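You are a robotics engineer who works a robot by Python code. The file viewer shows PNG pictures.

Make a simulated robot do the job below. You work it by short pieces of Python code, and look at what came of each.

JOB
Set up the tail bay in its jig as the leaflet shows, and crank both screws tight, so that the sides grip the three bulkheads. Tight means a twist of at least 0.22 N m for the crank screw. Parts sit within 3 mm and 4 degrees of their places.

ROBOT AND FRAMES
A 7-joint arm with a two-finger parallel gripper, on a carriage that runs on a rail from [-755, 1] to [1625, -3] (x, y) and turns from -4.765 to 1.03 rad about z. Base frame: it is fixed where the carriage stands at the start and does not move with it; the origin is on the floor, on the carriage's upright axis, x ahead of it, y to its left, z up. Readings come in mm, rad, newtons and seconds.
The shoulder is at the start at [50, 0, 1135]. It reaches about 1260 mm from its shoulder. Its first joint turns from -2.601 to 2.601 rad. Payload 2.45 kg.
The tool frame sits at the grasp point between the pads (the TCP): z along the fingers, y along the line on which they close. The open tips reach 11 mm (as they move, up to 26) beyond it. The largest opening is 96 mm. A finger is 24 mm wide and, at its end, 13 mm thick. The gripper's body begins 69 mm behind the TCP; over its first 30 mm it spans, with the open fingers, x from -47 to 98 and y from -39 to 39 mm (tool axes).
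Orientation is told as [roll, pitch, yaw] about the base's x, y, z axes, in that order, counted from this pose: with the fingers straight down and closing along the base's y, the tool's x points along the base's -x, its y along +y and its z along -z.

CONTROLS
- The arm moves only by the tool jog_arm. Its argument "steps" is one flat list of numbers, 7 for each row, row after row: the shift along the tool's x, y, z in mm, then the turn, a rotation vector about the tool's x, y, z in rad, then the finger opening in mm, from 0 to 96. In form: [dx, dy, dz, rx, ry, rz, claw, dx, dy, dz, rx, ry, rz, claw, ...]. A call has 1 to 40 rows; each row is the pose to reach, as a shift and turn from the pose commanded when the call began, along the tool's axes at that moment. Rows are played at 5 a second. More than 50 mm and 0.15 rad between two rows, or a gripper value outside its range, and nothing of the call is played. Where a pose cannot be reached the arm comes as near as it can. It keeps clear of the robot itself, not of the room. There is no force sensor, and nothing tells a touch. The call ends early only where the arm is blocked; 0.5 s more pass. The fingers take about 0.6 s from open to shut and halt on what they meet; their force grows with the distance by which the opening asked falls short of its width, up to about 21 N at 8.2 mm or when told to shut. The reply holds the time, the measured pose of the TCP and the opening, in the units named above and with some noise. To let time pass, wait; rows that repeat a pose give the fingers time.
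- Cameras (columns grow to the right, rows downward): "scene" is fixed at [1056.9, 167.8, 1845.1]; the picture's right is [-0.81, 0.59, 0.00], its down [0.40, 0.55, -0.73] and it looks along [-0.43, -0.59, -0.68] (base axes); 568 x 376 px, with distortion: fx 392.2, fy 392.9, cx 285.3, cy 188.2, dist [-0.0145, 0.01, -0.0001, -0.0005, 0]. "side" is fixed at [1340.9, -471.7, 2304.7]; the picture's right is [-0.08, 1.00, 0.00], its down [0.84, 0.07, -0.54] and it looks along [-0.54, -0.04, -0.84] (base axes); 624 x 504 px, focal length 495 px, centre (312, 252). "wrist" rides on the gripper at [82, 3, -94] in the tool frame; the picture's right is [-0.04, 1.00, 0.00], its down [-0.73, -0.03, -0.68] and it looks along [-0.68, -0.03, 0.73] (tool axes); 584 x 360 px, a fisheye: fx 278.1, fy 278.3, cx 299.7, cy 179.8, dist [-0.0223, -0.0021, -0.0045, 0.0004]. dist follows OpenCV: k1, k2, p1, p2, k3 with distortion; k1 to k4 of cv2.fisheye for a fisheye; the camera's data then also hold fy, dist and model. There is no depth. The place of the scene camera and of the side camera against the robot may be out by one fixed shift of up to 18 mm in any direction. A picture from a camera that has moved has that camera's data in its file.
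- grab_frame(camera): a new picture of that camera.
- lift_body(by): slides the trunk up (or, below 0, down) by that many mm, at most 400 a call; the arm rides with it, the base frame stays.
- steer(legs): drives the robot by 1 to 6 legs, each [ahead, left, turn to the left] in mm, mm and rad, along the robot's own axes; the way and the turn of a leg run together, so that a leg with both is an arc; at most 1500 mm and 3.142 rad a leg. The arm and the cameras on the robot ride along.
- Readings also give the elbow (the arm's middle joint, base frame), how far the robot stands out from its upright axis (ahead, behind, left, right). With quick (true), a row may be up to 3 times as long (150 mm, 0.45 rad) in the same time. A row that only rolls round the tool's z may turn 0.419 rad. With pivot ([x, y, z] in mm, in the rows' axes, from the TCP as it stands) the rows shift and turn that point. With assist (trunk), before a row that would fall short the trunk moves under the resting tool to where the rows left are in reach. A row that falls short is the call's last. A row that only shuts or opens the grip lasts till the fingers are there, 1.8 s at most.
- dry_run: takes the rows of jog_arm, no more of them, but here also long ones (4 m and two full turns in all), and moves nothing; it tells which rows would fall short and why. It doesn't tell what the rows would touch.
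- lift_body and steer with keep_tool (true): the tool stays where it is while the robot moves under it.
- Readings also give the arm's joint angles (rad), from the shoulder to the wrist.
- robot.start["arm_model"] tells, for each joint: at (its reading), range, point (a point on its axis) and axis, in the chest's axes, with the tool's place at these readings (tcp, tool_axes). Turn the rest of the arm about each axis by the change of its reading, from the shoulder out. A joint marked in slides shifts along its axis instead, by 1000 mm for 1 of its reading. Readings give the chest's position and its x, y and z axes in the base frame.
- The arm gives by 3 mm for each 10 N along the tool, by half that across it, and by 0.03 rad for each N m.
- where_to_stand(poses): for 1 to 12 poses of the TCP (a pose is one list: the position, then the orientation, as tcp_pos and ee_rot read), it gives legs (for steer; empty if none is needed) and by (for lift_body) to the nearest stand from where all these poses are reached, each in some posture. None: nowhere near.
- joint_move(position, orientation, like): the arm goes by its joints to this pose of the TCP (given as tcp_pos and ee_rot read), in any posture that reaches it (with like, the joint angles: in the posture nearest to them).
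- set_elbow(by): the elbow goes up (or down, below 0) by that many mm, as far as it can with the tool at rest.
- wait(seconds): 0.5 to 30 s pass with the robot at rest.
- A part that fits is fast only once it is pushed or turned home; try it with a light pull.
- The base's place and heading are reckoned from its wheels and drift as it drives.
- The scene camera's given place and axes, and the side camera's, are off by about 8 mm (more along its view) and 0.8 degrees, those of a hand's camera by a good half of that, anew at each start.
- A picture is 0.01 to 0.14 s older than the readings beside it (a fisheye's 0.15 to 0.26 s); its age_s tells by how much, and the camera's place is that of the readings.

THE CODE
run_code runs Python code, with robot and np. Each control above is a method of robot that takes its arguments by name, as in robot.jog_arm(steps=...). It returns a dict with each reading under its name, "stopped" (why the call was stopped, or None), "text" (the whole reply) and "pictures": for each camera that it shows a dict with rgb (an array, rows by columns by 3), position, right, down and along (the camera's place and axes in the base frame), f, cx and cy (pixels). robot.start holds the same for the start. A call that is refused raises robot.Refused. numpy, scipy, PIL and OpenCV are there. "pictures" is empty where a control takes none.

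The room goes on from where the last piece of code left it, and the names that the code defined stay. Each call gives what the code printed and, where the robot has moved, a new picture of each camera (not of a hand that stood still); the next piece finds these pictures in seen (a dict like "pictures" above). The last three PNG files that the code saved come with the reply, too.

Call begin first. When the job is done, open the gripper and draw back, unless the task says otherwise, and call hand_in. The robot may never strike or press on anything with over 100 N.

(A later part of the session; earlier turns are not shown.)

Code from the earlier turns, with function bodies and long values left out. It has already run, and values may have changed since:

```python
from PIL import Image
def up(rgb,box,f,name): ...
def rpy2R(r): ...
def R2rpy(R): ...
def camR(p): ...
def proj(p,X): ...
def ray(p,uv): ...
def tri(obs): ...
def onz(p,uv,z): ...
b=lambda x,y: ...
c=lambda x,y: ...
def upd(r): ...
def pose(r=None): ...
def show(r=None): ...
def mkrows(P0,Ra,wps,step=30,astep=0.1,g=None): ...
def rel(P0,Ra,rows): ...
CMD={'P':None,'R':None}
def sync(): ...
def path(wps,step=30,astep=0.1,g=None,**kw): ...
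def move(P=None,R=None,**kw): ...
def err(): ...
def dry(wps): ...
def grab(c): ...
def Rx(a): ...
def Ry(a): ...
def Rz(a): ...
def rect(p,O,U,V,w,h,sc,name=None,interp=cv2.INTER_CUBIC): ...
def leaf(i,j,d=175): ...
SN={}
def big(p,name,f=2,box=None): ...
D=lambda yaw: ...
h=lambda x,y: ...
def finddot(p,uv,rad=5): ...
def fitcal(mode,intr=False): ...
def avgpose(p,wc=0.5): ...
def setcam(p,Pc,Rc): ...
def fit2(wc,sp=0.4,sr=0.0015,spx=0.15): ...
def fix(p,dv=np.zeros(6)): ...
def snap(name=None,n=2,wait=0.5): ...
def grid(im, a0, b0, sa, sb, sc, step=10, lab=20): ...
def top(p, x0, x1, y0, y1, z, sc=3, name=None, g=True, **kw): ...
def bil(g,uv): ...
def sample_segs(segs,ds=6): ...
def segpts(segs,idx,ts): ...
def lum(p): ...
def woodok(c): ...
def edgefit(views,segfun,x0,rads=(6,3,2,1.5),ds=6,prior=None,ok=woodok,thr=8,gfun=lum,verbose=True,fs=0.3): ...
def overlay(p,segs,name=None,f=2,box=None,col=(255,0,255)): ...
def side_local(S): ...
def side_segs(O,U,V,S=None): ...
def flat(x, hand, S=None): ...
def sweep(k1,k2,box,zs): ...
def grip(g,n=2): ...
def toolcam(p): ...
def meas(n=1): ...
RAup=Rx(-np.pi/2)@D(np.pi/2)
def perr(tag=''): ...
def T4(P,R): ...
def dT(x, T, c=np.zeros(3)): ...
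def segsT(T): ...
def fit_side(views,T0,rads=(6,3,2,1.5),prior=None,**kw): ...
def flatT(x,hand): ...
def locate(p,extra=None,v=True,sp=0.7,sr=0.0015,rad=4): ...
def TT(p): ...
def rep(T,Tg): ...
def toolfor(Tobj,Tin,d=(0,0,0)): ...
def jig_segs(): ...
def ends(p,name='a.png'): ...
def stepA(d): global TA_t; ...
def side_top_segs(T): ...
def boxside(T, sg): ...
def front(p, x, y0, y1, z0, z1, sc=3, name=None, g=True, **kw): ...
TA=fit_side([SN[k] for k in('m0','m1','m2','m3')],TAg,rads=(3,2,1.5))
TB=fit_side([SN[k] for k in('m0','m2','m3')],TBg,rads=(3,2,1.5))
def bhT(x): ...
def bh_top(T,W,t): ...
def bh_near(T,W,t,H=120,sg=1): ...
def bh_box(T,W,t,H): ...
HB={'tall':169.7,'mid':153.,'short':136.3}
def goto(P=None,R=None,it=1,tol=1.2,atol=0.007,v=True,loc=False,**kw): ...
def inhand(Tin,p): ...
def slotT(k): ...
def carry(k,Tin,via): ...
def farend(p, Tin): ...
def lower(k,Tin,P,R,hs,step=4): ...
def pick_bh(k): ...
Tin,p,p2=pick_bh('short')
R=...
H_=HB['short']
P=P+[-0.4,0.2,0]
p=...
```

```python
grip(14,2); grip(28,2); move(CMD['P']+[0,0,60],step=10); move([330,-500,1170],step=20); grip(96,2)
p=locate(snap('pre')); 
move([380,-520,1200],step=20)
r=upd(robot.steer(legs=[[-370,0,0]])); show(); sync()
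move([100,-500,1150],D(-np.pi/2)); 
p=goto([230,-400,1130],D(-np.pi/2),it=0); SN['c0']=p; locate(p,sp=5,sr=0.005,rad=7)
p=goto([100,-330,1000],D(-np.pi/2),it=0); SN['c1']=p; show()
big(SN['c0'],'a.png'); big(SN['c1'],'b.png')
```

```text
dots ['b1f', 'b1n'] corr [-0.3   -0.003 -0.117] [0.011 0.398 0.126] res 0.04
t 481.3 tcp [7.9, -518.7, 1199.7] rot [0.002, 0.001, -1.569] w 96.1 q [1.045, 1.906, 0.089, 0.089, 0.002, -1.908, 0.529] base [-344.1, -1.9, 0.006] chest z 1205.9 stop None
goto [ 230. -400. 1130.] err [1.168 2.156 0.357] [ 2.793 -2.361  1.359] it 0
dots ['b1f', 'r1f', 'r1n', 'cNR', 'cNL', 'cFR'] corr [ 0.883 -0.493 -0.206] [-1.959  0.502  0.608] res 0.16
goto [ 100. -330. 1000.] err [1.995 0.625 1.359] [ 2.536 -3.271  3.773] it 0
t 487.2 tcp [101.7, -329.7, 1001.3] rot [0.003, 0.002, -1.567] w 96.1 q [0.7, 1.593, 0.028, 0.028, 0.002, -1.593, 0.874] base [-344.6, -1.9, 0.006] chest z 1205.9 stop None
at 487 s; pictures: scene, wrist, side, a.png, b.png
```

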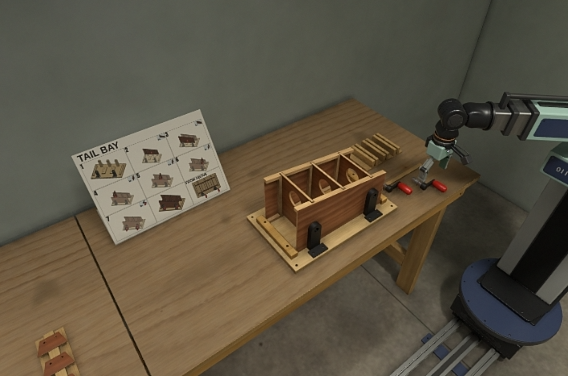

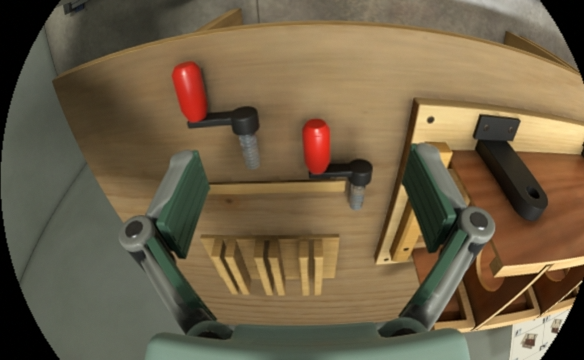

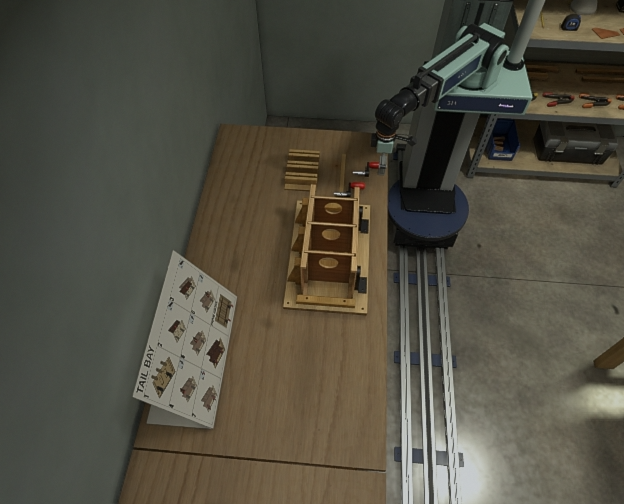

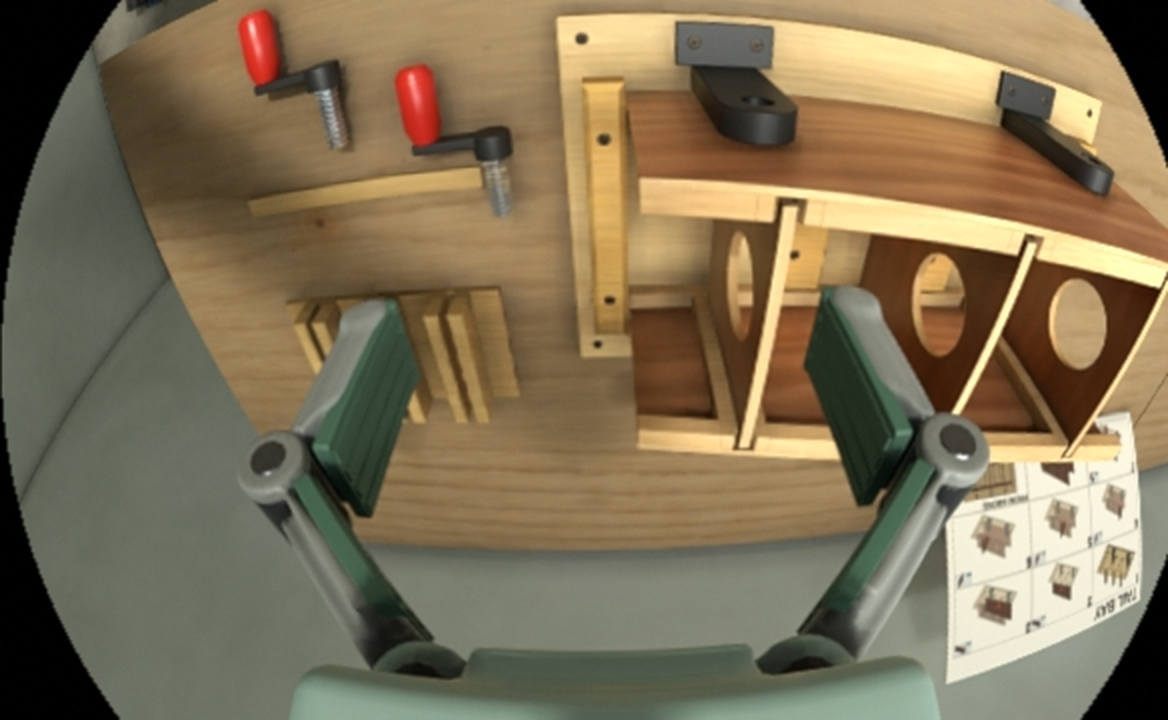

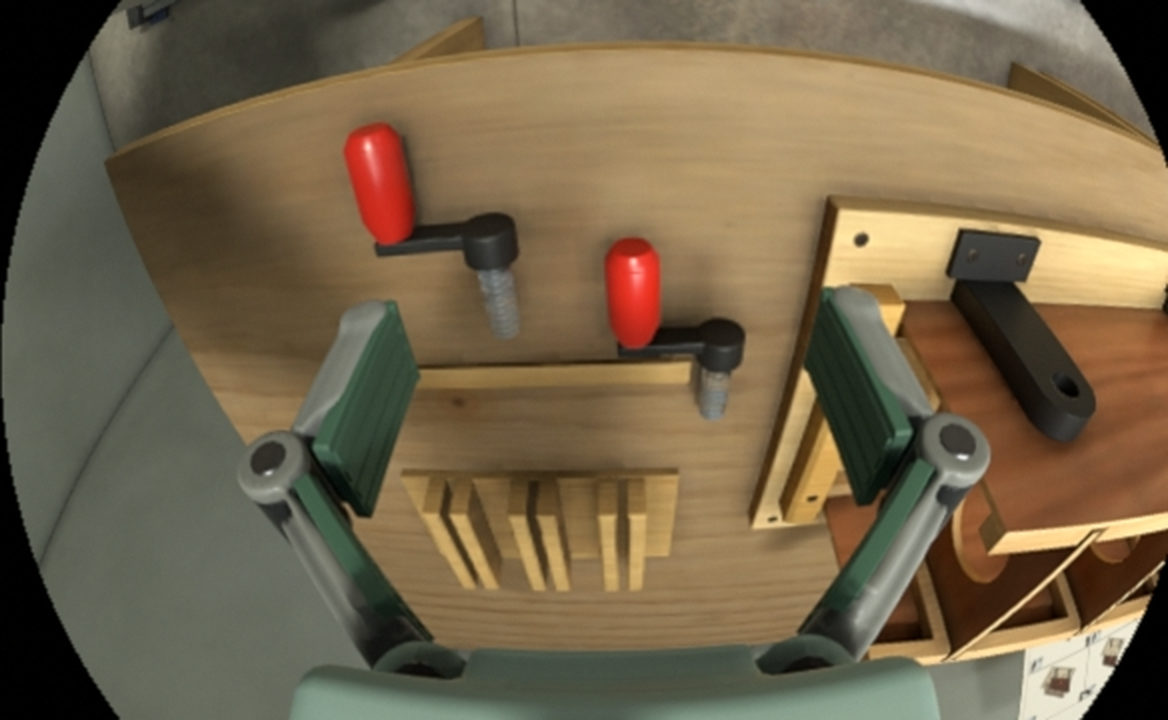

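```python
p=goto([40,-380,940],Rx(0.3)@D(-np.pi/2),it=0); SN['c2']=p; show()
p=goto([130,-440,940],Rx(0.3)@D(-np.pi/2),it=0); SN['c3']=p; show()
move([100,-400,980],D(-np.pi/2))
p=goto([60,-390,940],D(0),it=0); SN['c4']=p; show()
move([60,-400,980],D(0))
p=goto([60,-400,945],D(np.pi*0.42),it=0); SN['c5']=p; show()
big(SN['c2'],'a.png'); big(SN['c4'],'b.png'); big(SN['c5'],'c.png')
```

```text
goto [  40. -380.  940.] err [ 2.149 -1.095  1.34 ] [ 0.564 -1.113  0.403] it 0
t 489.1 tcp [43.4, -380.9, 941.1] rot [0.002, 0.3, -1.57] w 96.1 q [0.925, 1.466, 0.051, 0.051, 0.182, -1.705, 0.653] base [-344.6, -1.9, 0.006] chest z 1205.9 stop None
goto [ 130. -440.  940.] err [1.541 1.536 0.836] [ 1.892 -1.135  0.54 ] it 0
t 490.8 tcp [130.5, -438.5, 941.9] rot [0.003, 0.302, -1.57] w 96.1 q [0.873, 1.484, 0.101, 0.101, 0.195, -1.71, 0.709] base [-344.6, -1.9, 0.006] chest z 1205.9 stop None
goto [  60. -390.  940.] err [-0.543  0.056  1.952] [1.255 0.205 0.47 ] it 0
t 496.3 tcp [59.0, -389.9, 942.1] rot [0.001, 0.0, 0.001] w 96.1 q [0.836, 1.48, 0.035, 0.035, 0.002, -1.482, -0.833] base [-344.6, -1.9, 0.006] chest z 1205.9 stop None
goto [  60. -400.  945.] err [0.917 0.67  1.631] [ 0.987  5.214 -3.549] it 0
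t 501.2 tcp [60.8, -399.3, 947.8] rot [0.006, -0.001, 1.316] w 96.1 q [0.845, 1.491, 0.038, 0.038, -0.003, -1.494, -2.155] base [-344.6, -1.9, 0.006] chest z 1205.9 stop None
at 501 s; pictures: scene, wrist, side, a.png, b.png, c.png
```

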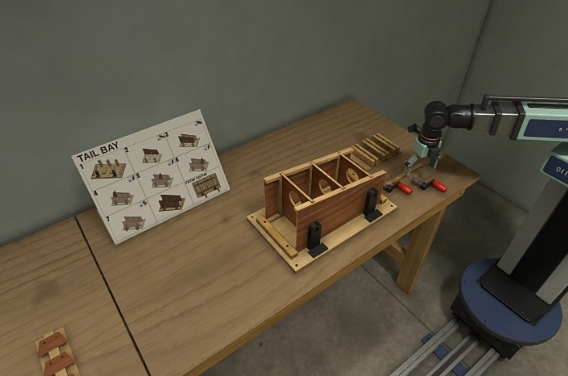

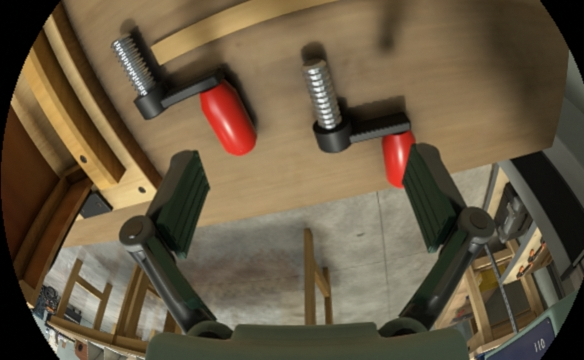

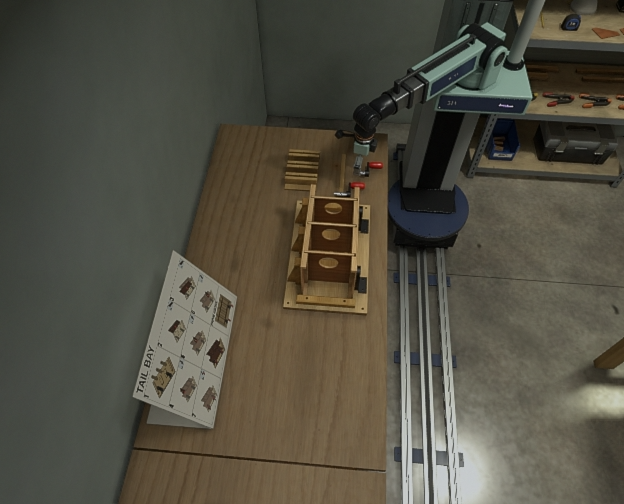

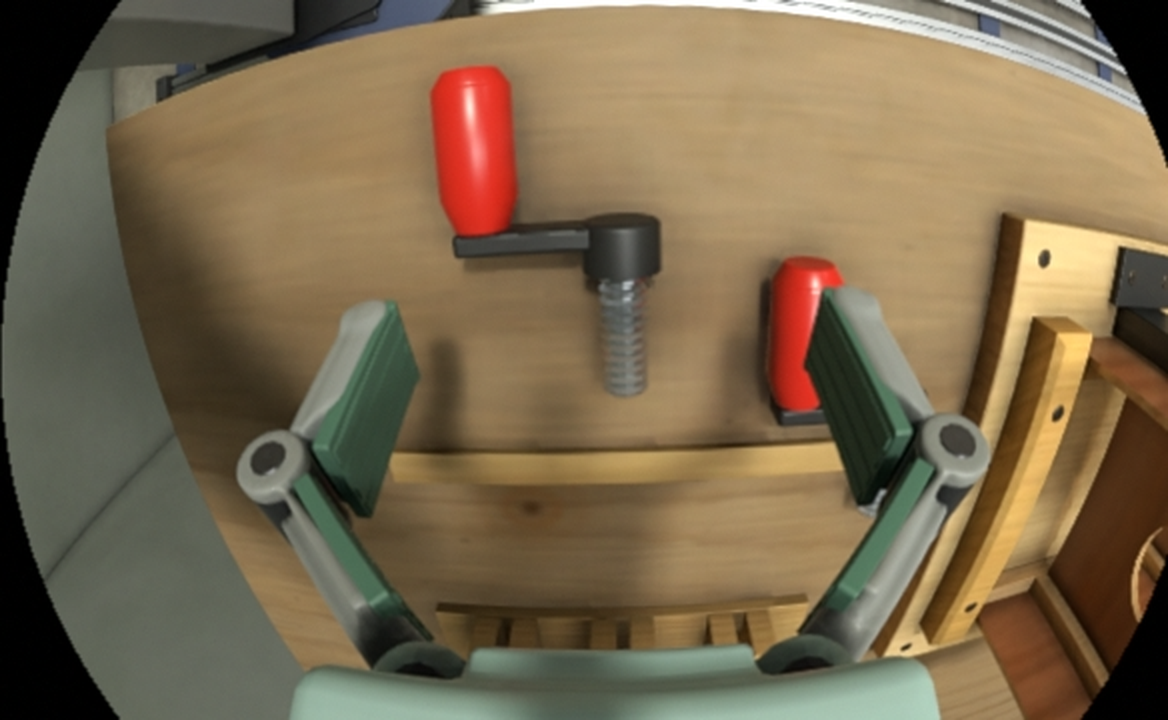

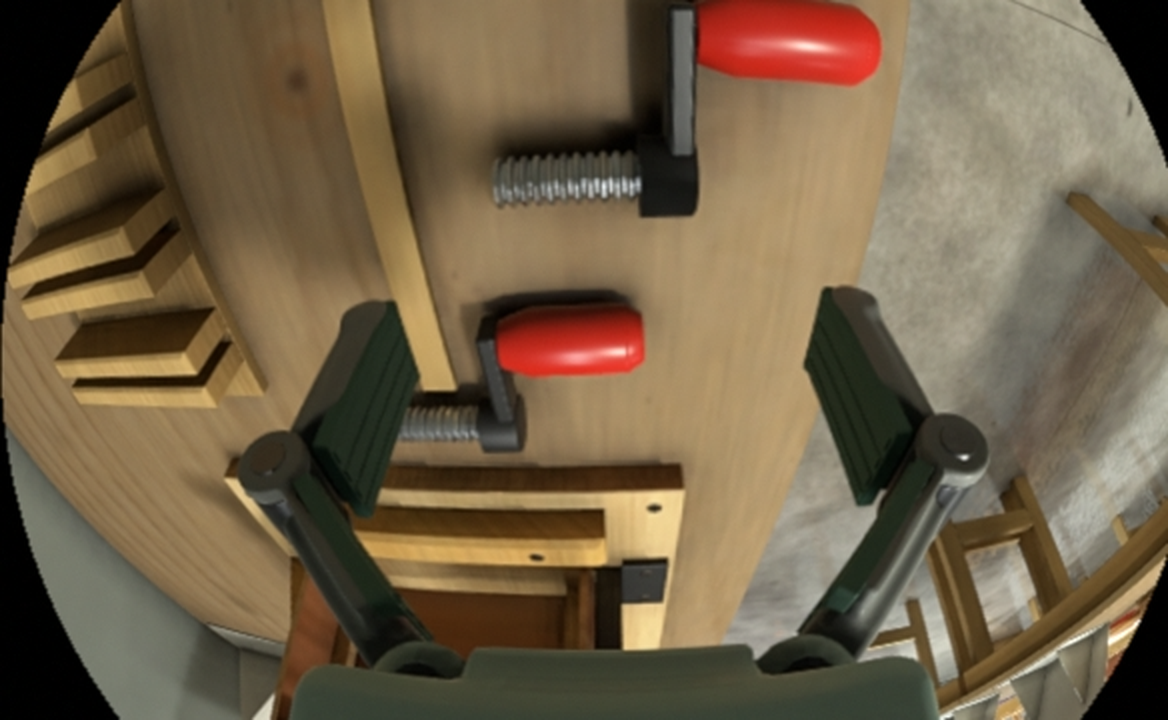

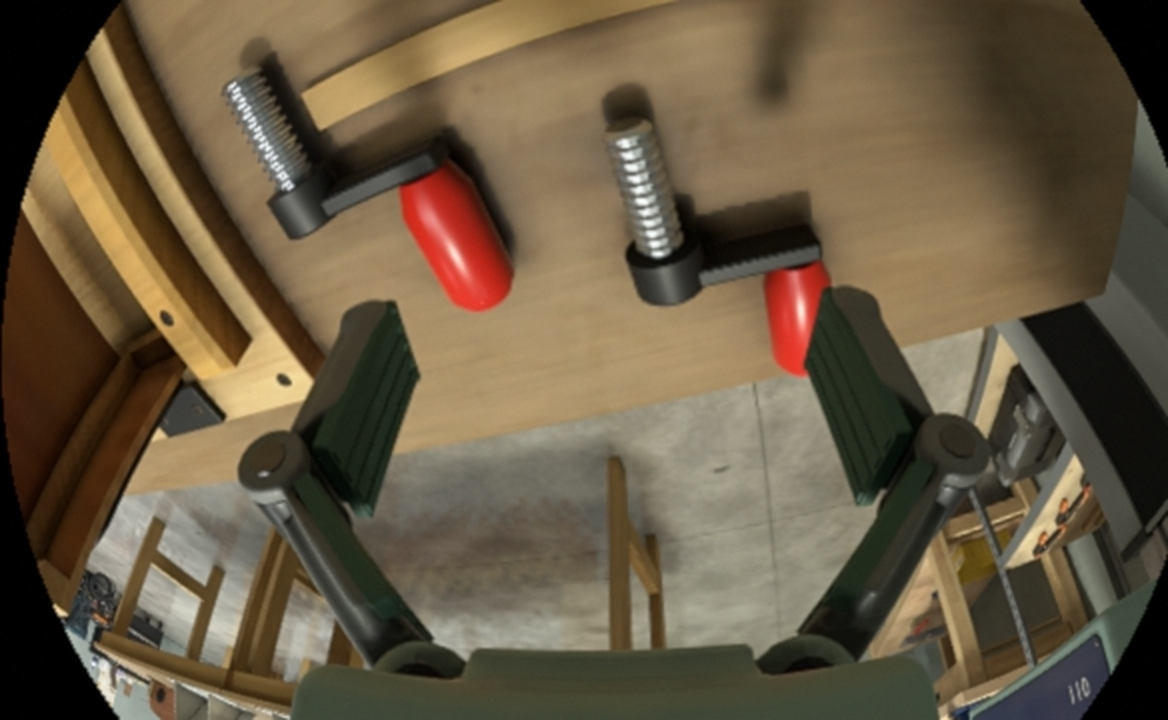

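```python
Image.fromarray(np.hstack([top(SN[k],-20,80,-440,-295,873,7,step=5,lab=10) for k in('c2','c4')])).save('a.png')
Image.fromarray(np.hstack([top(SN[k],85,185,-505,-360,873,7,step=5,lab=10) for k in('c3','c5')])).save('b.png')
def yface(p,y,x0,x1,z0,z1,sc=6,g=True,**kw):
    # plane y=const seen from the robot: x grows to the left
    im=rect(p,[x1,y,z1],[-1,0,0],[0,0,-1],x1-x0,z1-z0,sc)
    return grid(im,x1,z1,-1,-1,sc,**kw) if g else im
Image.fromarray(np.hstack([yface(SN[k],-386.5,270,340,930,1020,7,step=5,lab=10) for k in('c1','c0')])).save('c.png')
```

```text
at 501 s; pictures: a.png, b.png, c.png
```

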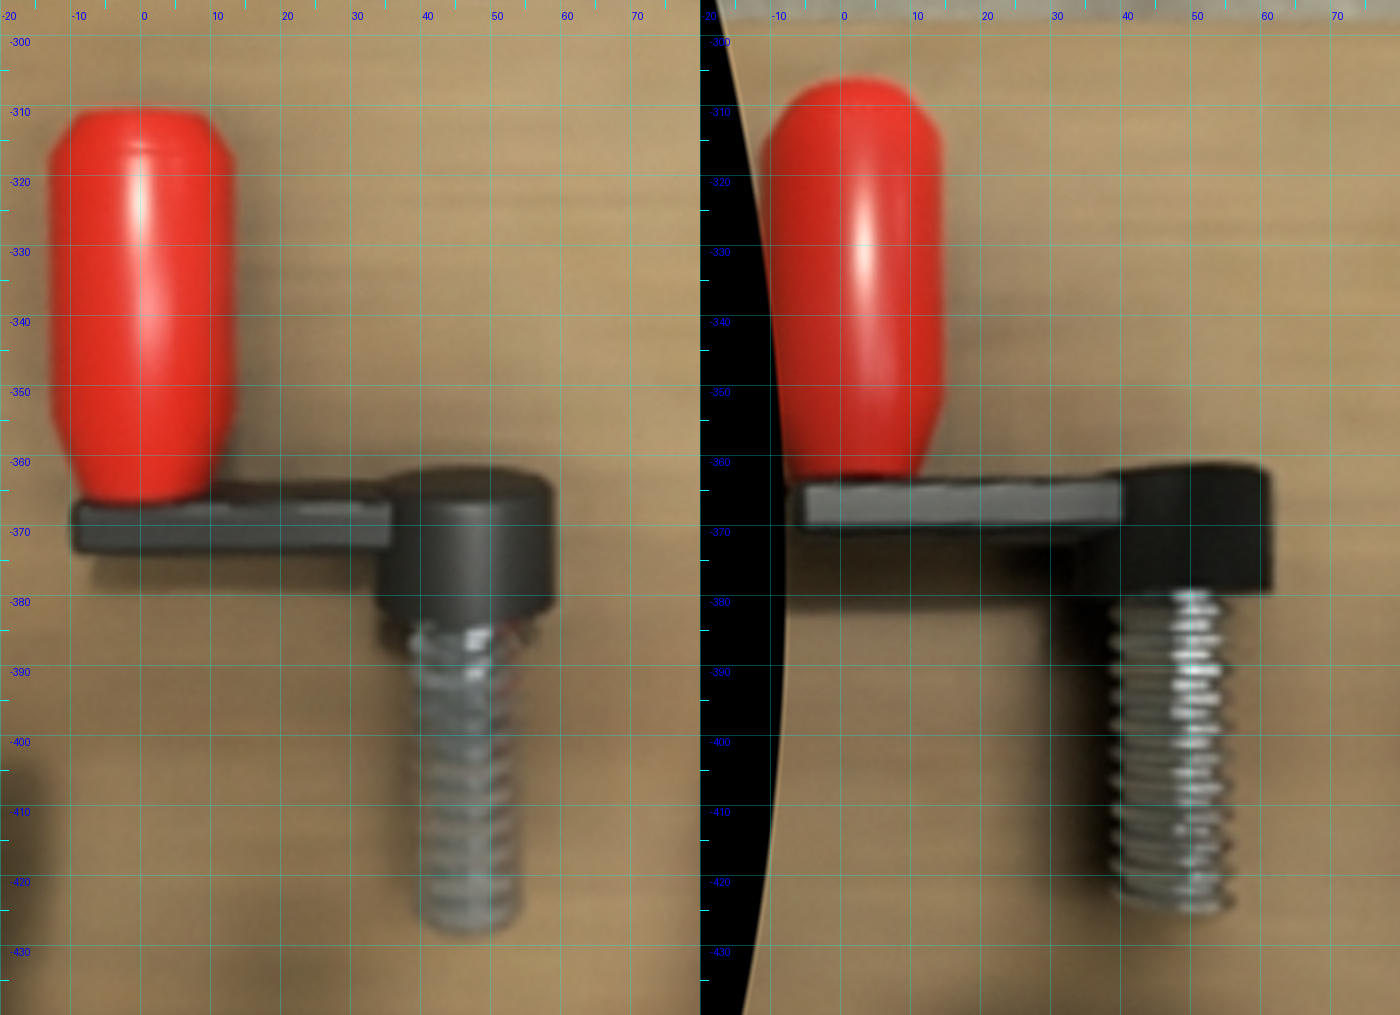

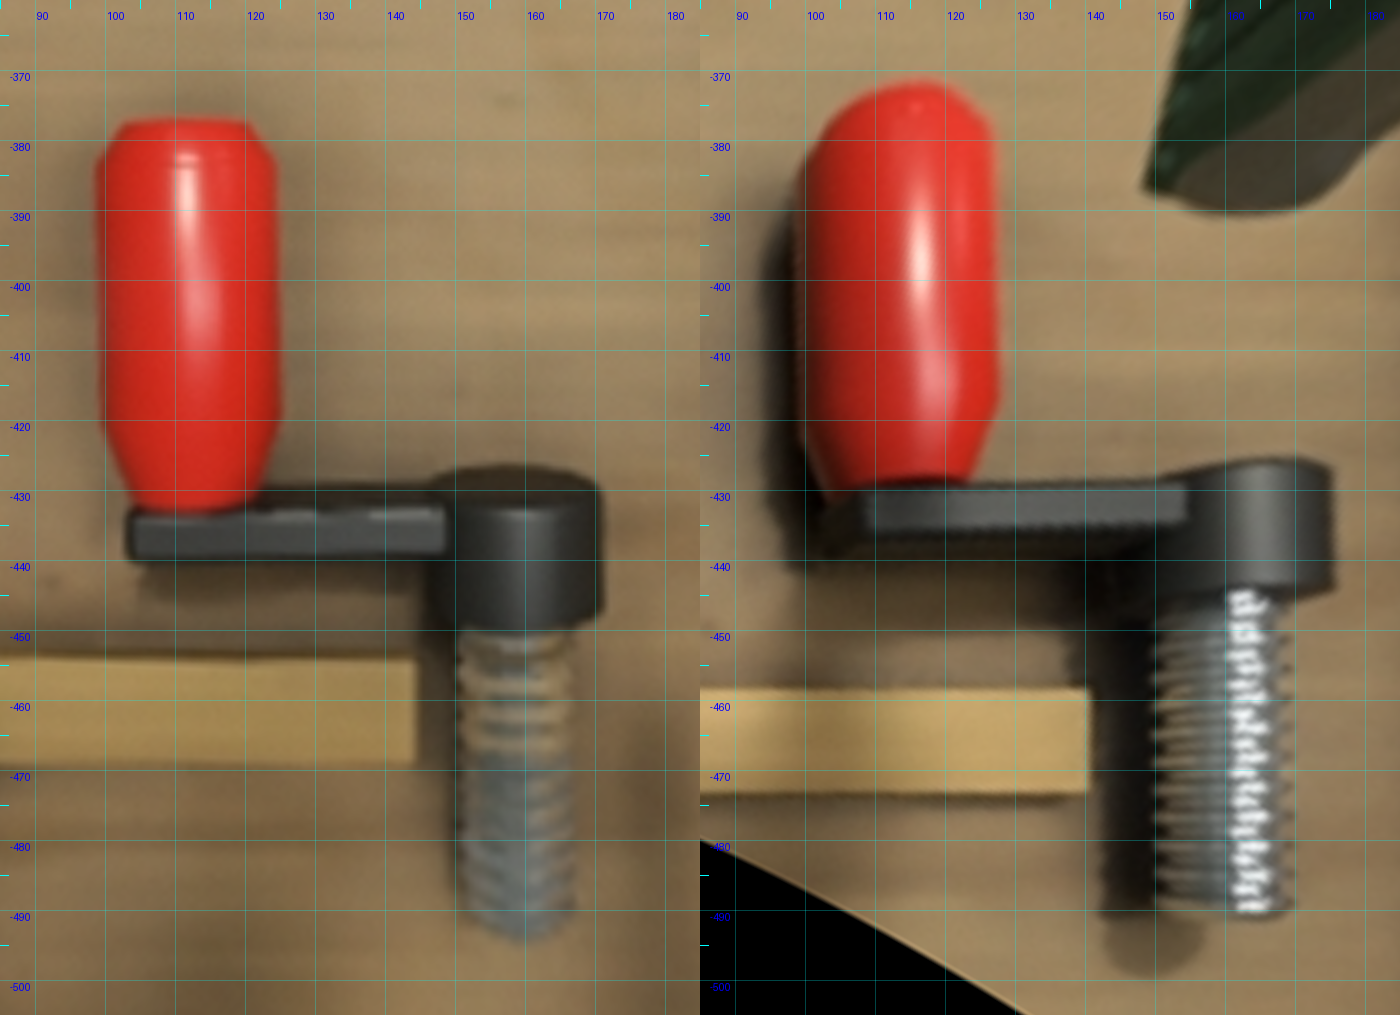

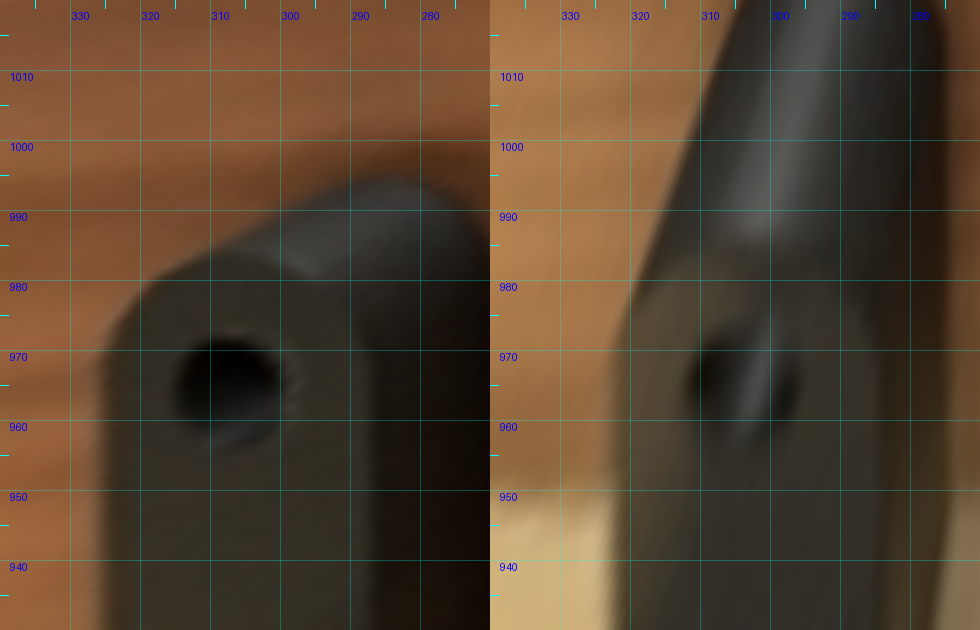

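```python
move([100,-330,1020],D(np.pi/2)); move([250,-260,1020]); move([280,-260,980],RAup); show()
hv=[([305,-290,945],RAup),([305,-320,960],Rx(0.25)@RAup),([425,-270,950],Rx(0.15)@RAup),([545,-290,945],RAup),([545,-320,960],Rx(0.25)@RAup),([560,-300,964],Ry(-np.pi/2)@RAup),([425,-270,964],Ry(-np.pi/2)@RAup),([320,-300,964],Ry(-np.pi/2)@RAup)]
for i,(P,R) in enumerate(hv):
    move(P,R); snap('f%d'%i); show()
Image.fromarray(np.vstack([np.hstack([SN['f%d'%(i*3+j)]['rgb'] if i*3+j<8 else 0*SN['f0']['rgb'] for j in range(3)]) for i in range(3)])).save('a.png')
Image.fromarray(np.hstack([yface(SN[k],-386.5,280,330,935,995,8,step=5,lab=10) for k in('f0','f1','f7')])).save('b.png')
Image.fromarray(np.hstack([yface(SN[k],-386.5,520,570,935,995,8,step=5,lab=10) for k in('f3','f4','f5')])).save('c.png')
```

```text
t 507.8 tcp [280.9, -258.7, 980.9] rot [-2.335, 1.567, -0.764] w 96.1 q [0.079, 1.199, 0.08, 0.08, -1.6, -1.504, -1.194] base [-344.6, -1.9, 0.006] chest z 1205.9 stop None
t 509.2 tcp [304.7, -288.5, 946.0] rot [-2.16, 1.568, -0.591] w 96.1 q [0.127, 1.164, 0.099, 0.099, -1.62, -1.461, -1.159] base [-344.6, -1.9, 0.006] chest z 1205.9 stop None
t 510.9 tcp [304.5, -319.9, 961.4] rot [0.009, 1.319, 1.584] w 96.1 q [0.187, 1.269, 0.089, 0.089, -1.381, -1.325, -1.318] base [-344.6, -1.9, 0.006] chest z 1205.9 stop None
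t 512.8 tcp [424.3, -268.6, 949.6] rot [0.004, 1.421, 1.573] w 96.1 q [0.082, 1.271, 0.148, 0.148, -1.45, -1.456, -1.285] base [-344.6, -1.9, 0.006] chest z 1205.9 stop None
t 514.9 tcp [545.0, -289.8, 945.5] rot [-0.061, 1.57, 1.511] w 96.1 q [0.091, 1.272, 0.211, 0.213, -1.593, -1.487, -1.271] base [-344.6, -1.9, 0.006] chest z 1205.9 stop None
t 516.6 tcp [545.8, -319.3, 961.3] rot [-0.001, 1.318, 1.567] w 96.1 q [0.134, 1.349, 0.206, 0.206, -1.351, -1.395, -1.386] base [-344.6, -1.9, 0.006] chest z 1205.9 stop None
t 520.8 tcp [559.5, -299.2, 965.4] rot [-1.567, 0.0, 0.002] w 96.1 q [0.101, 1.299, 0.216, 0.216, -1.593, -1.473, 0.272] base [-344.6, -1.9, 0.006] chest z 1205.9 stop None
t 522.7 tcp [424.1, -268.9, 964.1] rot [-1.568, 0.0, -0.003] w 96.1 q [0.079, 1.25, 0.152, 0.152, -1.59, -1.501, 0.321] base [-344.6, -1.9, 0.006] chest z 1205.9 stop None
t 524.5 tcp [320.3, -300.2, 965.0] rot [-1.568, 0.0, -0.003] w 96.1 q [0.14, 1.201, 0.103, 0.103, -1.616, -1.445, 0.37] base [-344.6, -1.9, 0.006] chest z 1205.9 stop None
at 524 s; pictures: scene, wrist, side, a.png, b.png, c.png
```

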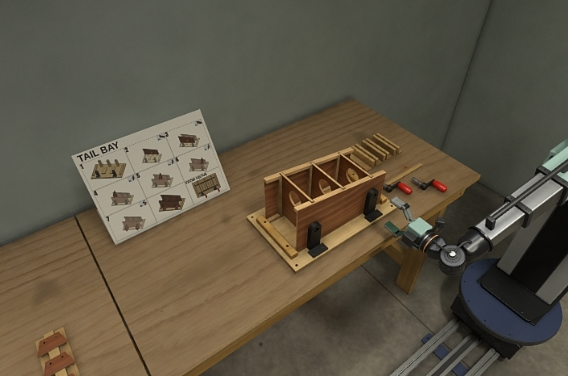

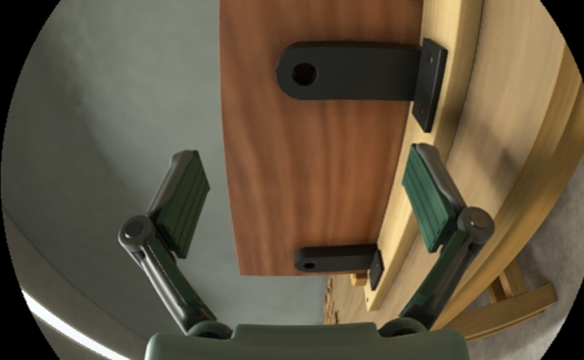

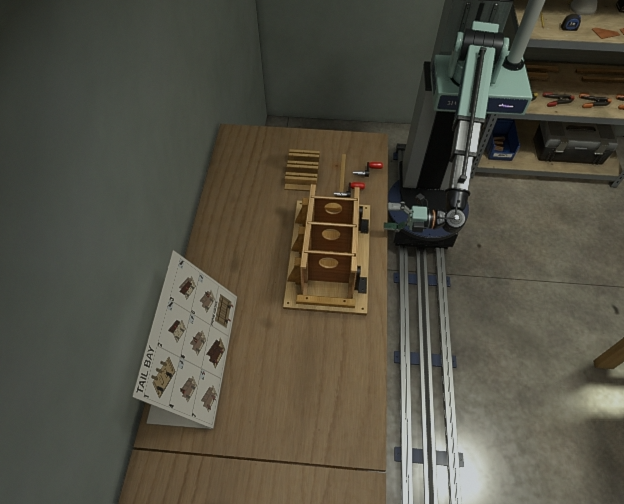

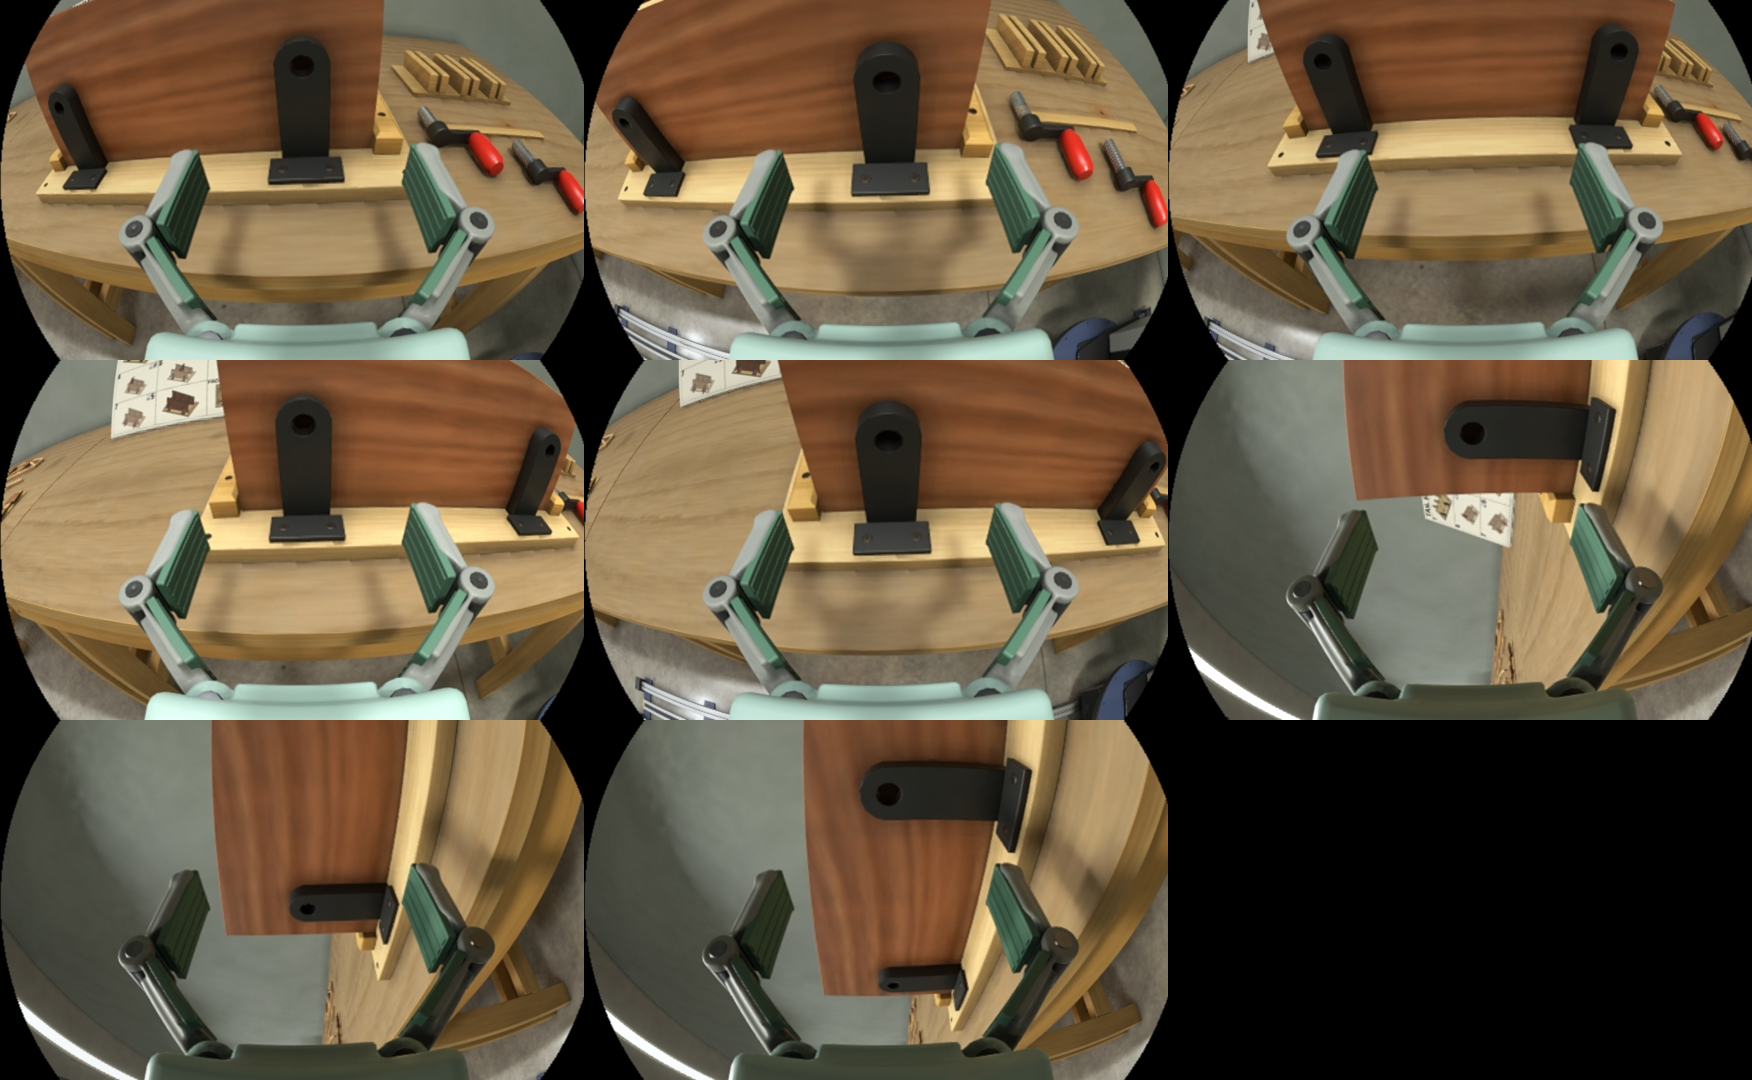

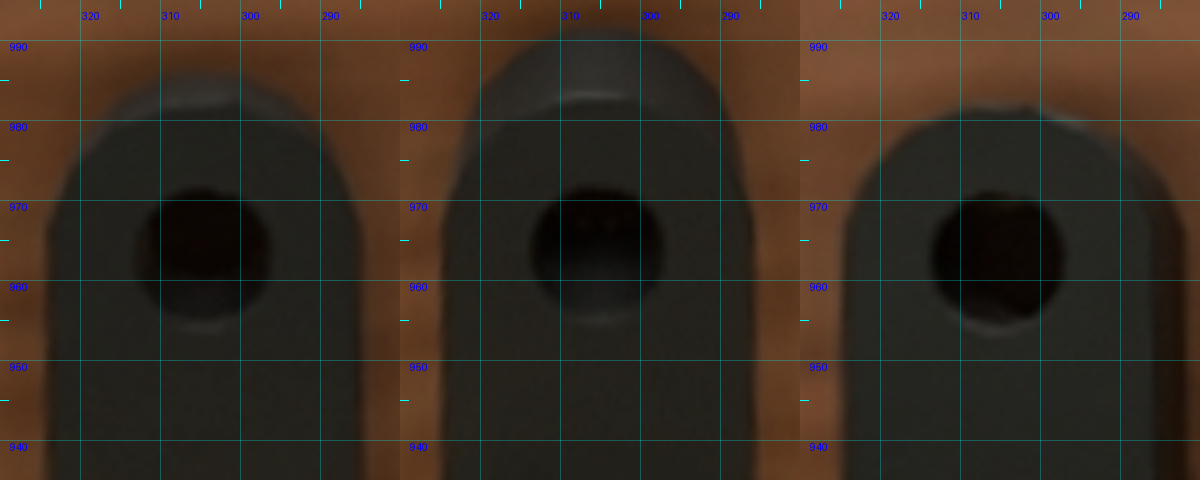

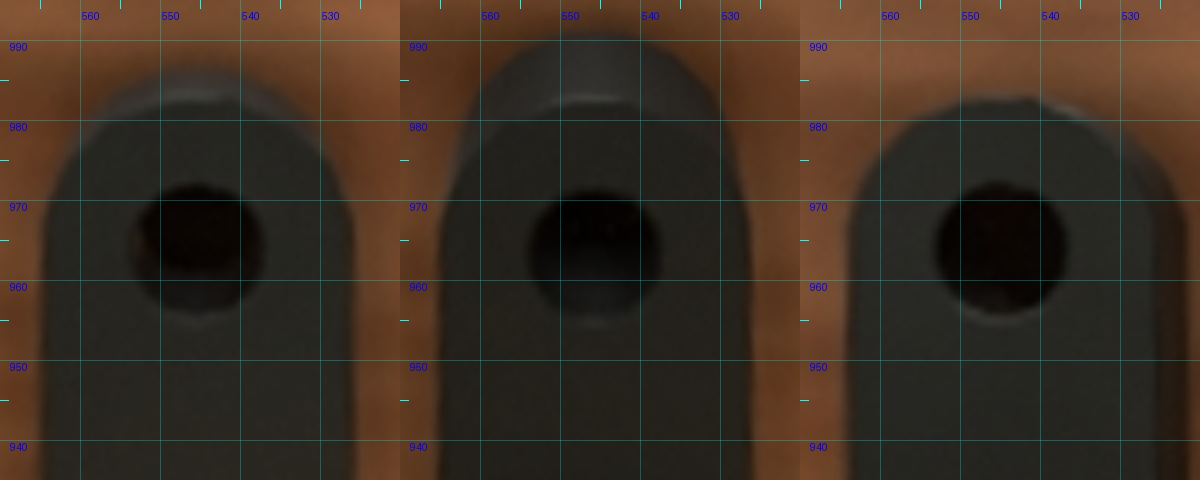

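```python
move([320,-260,1000],RAup); move([250,-280,1020],D(np.pi/2)); 
Rg=Rx(0.15)@D(np.pi/2)
move([100,-380,980],Rg); grip(46)
p=goto([0.5,-349,935],Rg); SN['d0']=p; show()
top(p,-40,80,-440,-295,873,7,'a.png',step=5,lab=10)
```

```text
goto [   0.5 -349.   935. ] err [0.78  0.512 0.726] [ 1.735 -1.515  0.348] it 1
t 537.6 tcp [1.6, -349.3, 936.3] rot [-0.004, -0.153, 1.57] w 45.9 q [0.915, 1.456, 0.014, 0.014, 0.094, -1.576, -2.485] base [-344.6, -1.9, 0.006] chest z 1205.9 stop None
at 538 s; pictures: scene, wrist, side, a.png
```

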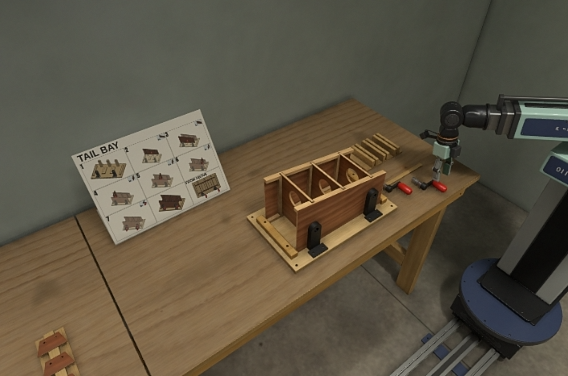

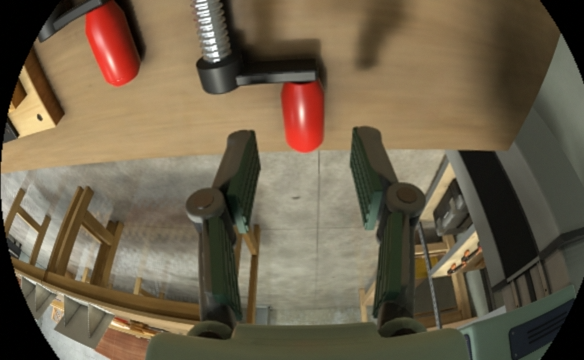

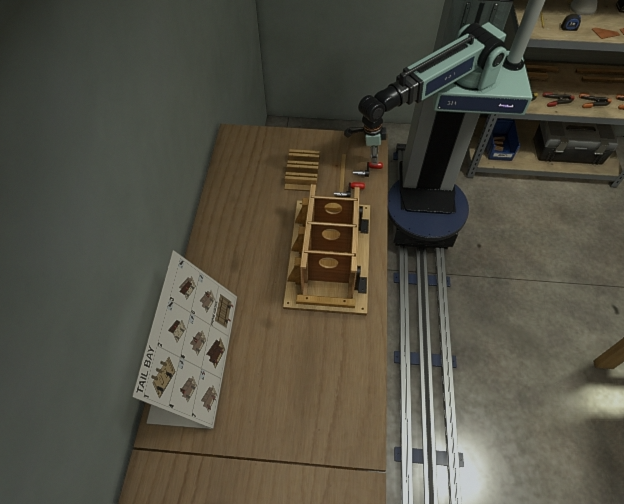

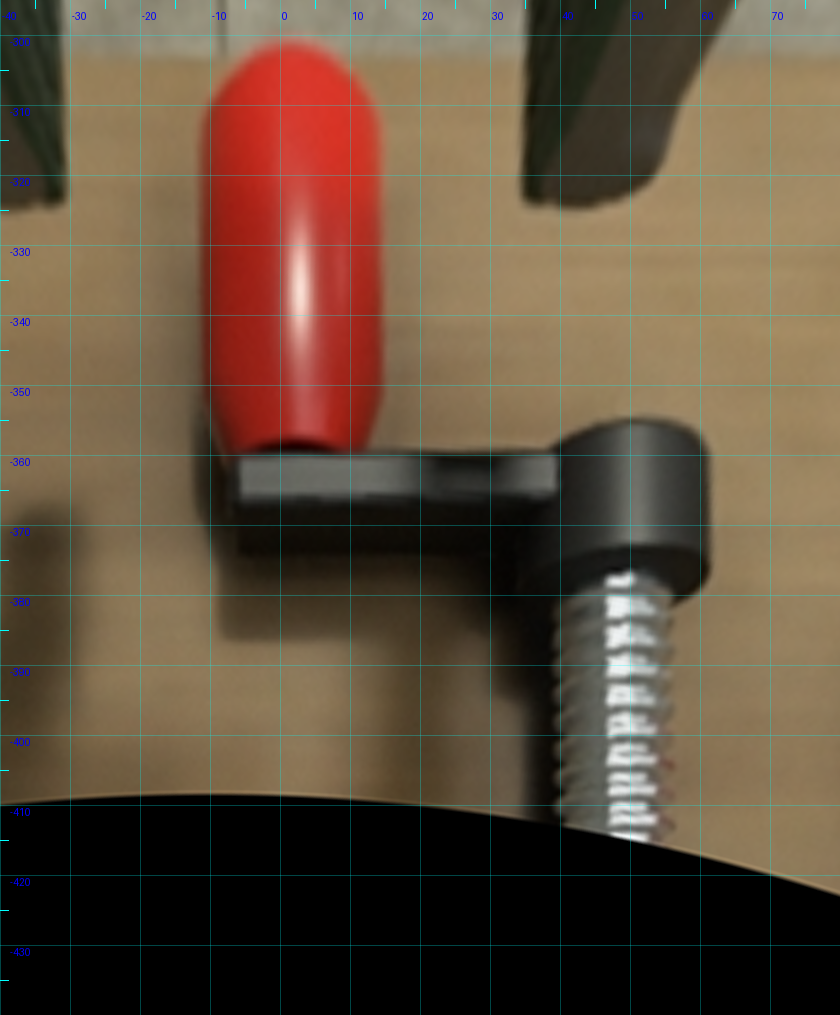

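```python
G=np.array([1.0,-342.5,889.5])
move(G+[0,-1.5,10],Rg,step=8); move(G,Rg,step=3); p=perr('down'); SN['d1']=p
grip(30,2); grip(0,5); p=perr('closed'); print(p['w']); SN['d2']=p
move(G+[0,0,12],step=3); p=perr('lift'); print(p['w']); SN['d3']=p
Image.fromarray(np.hstack([SN[k]['rgb'][0:260,130:400] for k in('d1','d2','d3')])).resize((1620,520),Image.BICUBIC).save('a.png')
up(grab('scene')['rgb'],(370,140,470,220),8,'b.png')
```

```text
down [0.427 1.798 0.502] [ 1.98  -2.051 -0.067] [0.904, 1.36, 0.014, 0.014, 0.096, -1.48, -2.485]
closed [0.308 1.78  0.617] [ 1.756 -2.004  0.024] [0.904, 1.361, 0.014, 0.014, 0.096, -1.48, -2.485]
25.8
lift [0.769 0.86  0.419] [ 4.053 -0.913  0.459] [0.904, 1.384, 0.014, 0.014, 0.096, -1.504, -2.482]
25.8
at 545 s; pictures: scene, wrist, side, a.png, b.png
```

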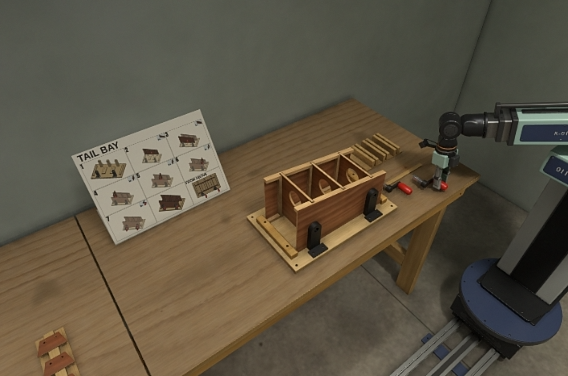

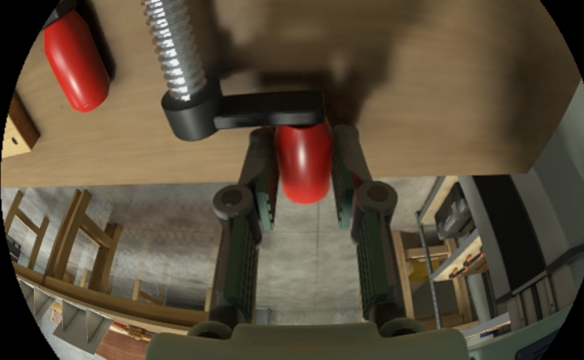

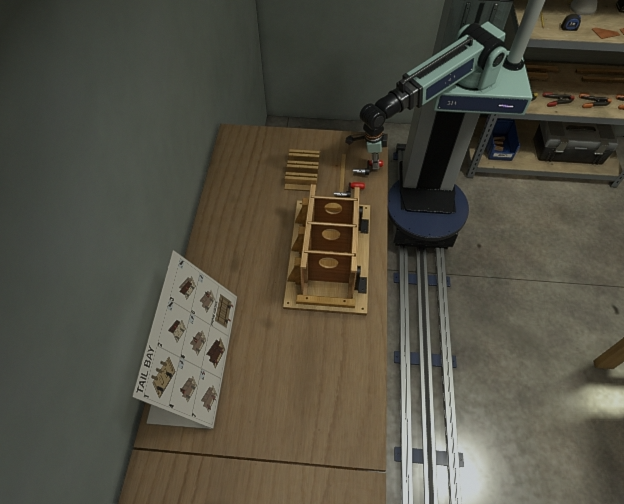

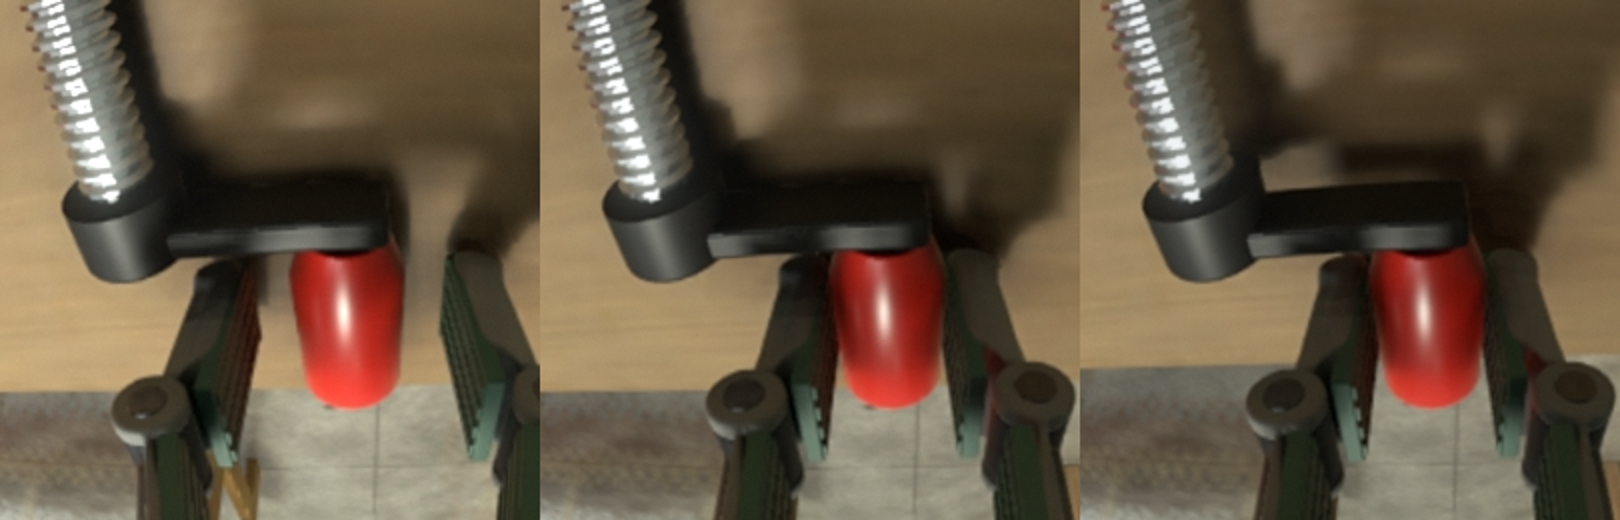

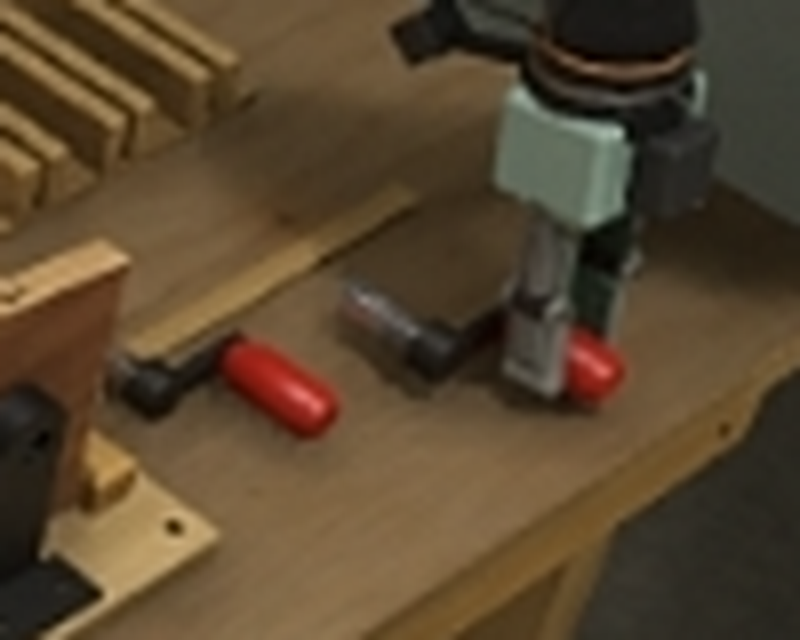

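```python
move(G+[10,0,50],step=10); p=goto([120,-304,935],step=15,it=0); move([120,-304,896],step=6); move([120,-304,889.3],step=2); p=perr('down')
grip(24,2); grip(32,2); grip(46,2); move([120,-309,935],step=8); p=perr('up'); SN['d4']=p
move([130,-300,950],D(0),astep=0.12); SN['d5']=snap()
Image.fromarray(np.hstack([top(SN[k],95,195,-405,-260,873,7,step=5,lab=10) for k in('d4','d5')])).save('a.png')
```

```text
goto [ 120. -304.  935.] err [0.894 2.911 0.088] [ 3.825 -0.306  0.159] it 0
down [-0.864  2.199  0.808] [ 2.941 -0.296  1.286] [0.684, 1.382, 0.042, 0.042, 0.12, -1.478, -2.269]
up [0.653 2.524 0.591] [ 1.384 -0.66   0.631] [0.689, 1.466, 0.04, 0.04, 0.119, -1.564, -2.264]
at 561 s; pictures: scene, wrist, side, a.png
```

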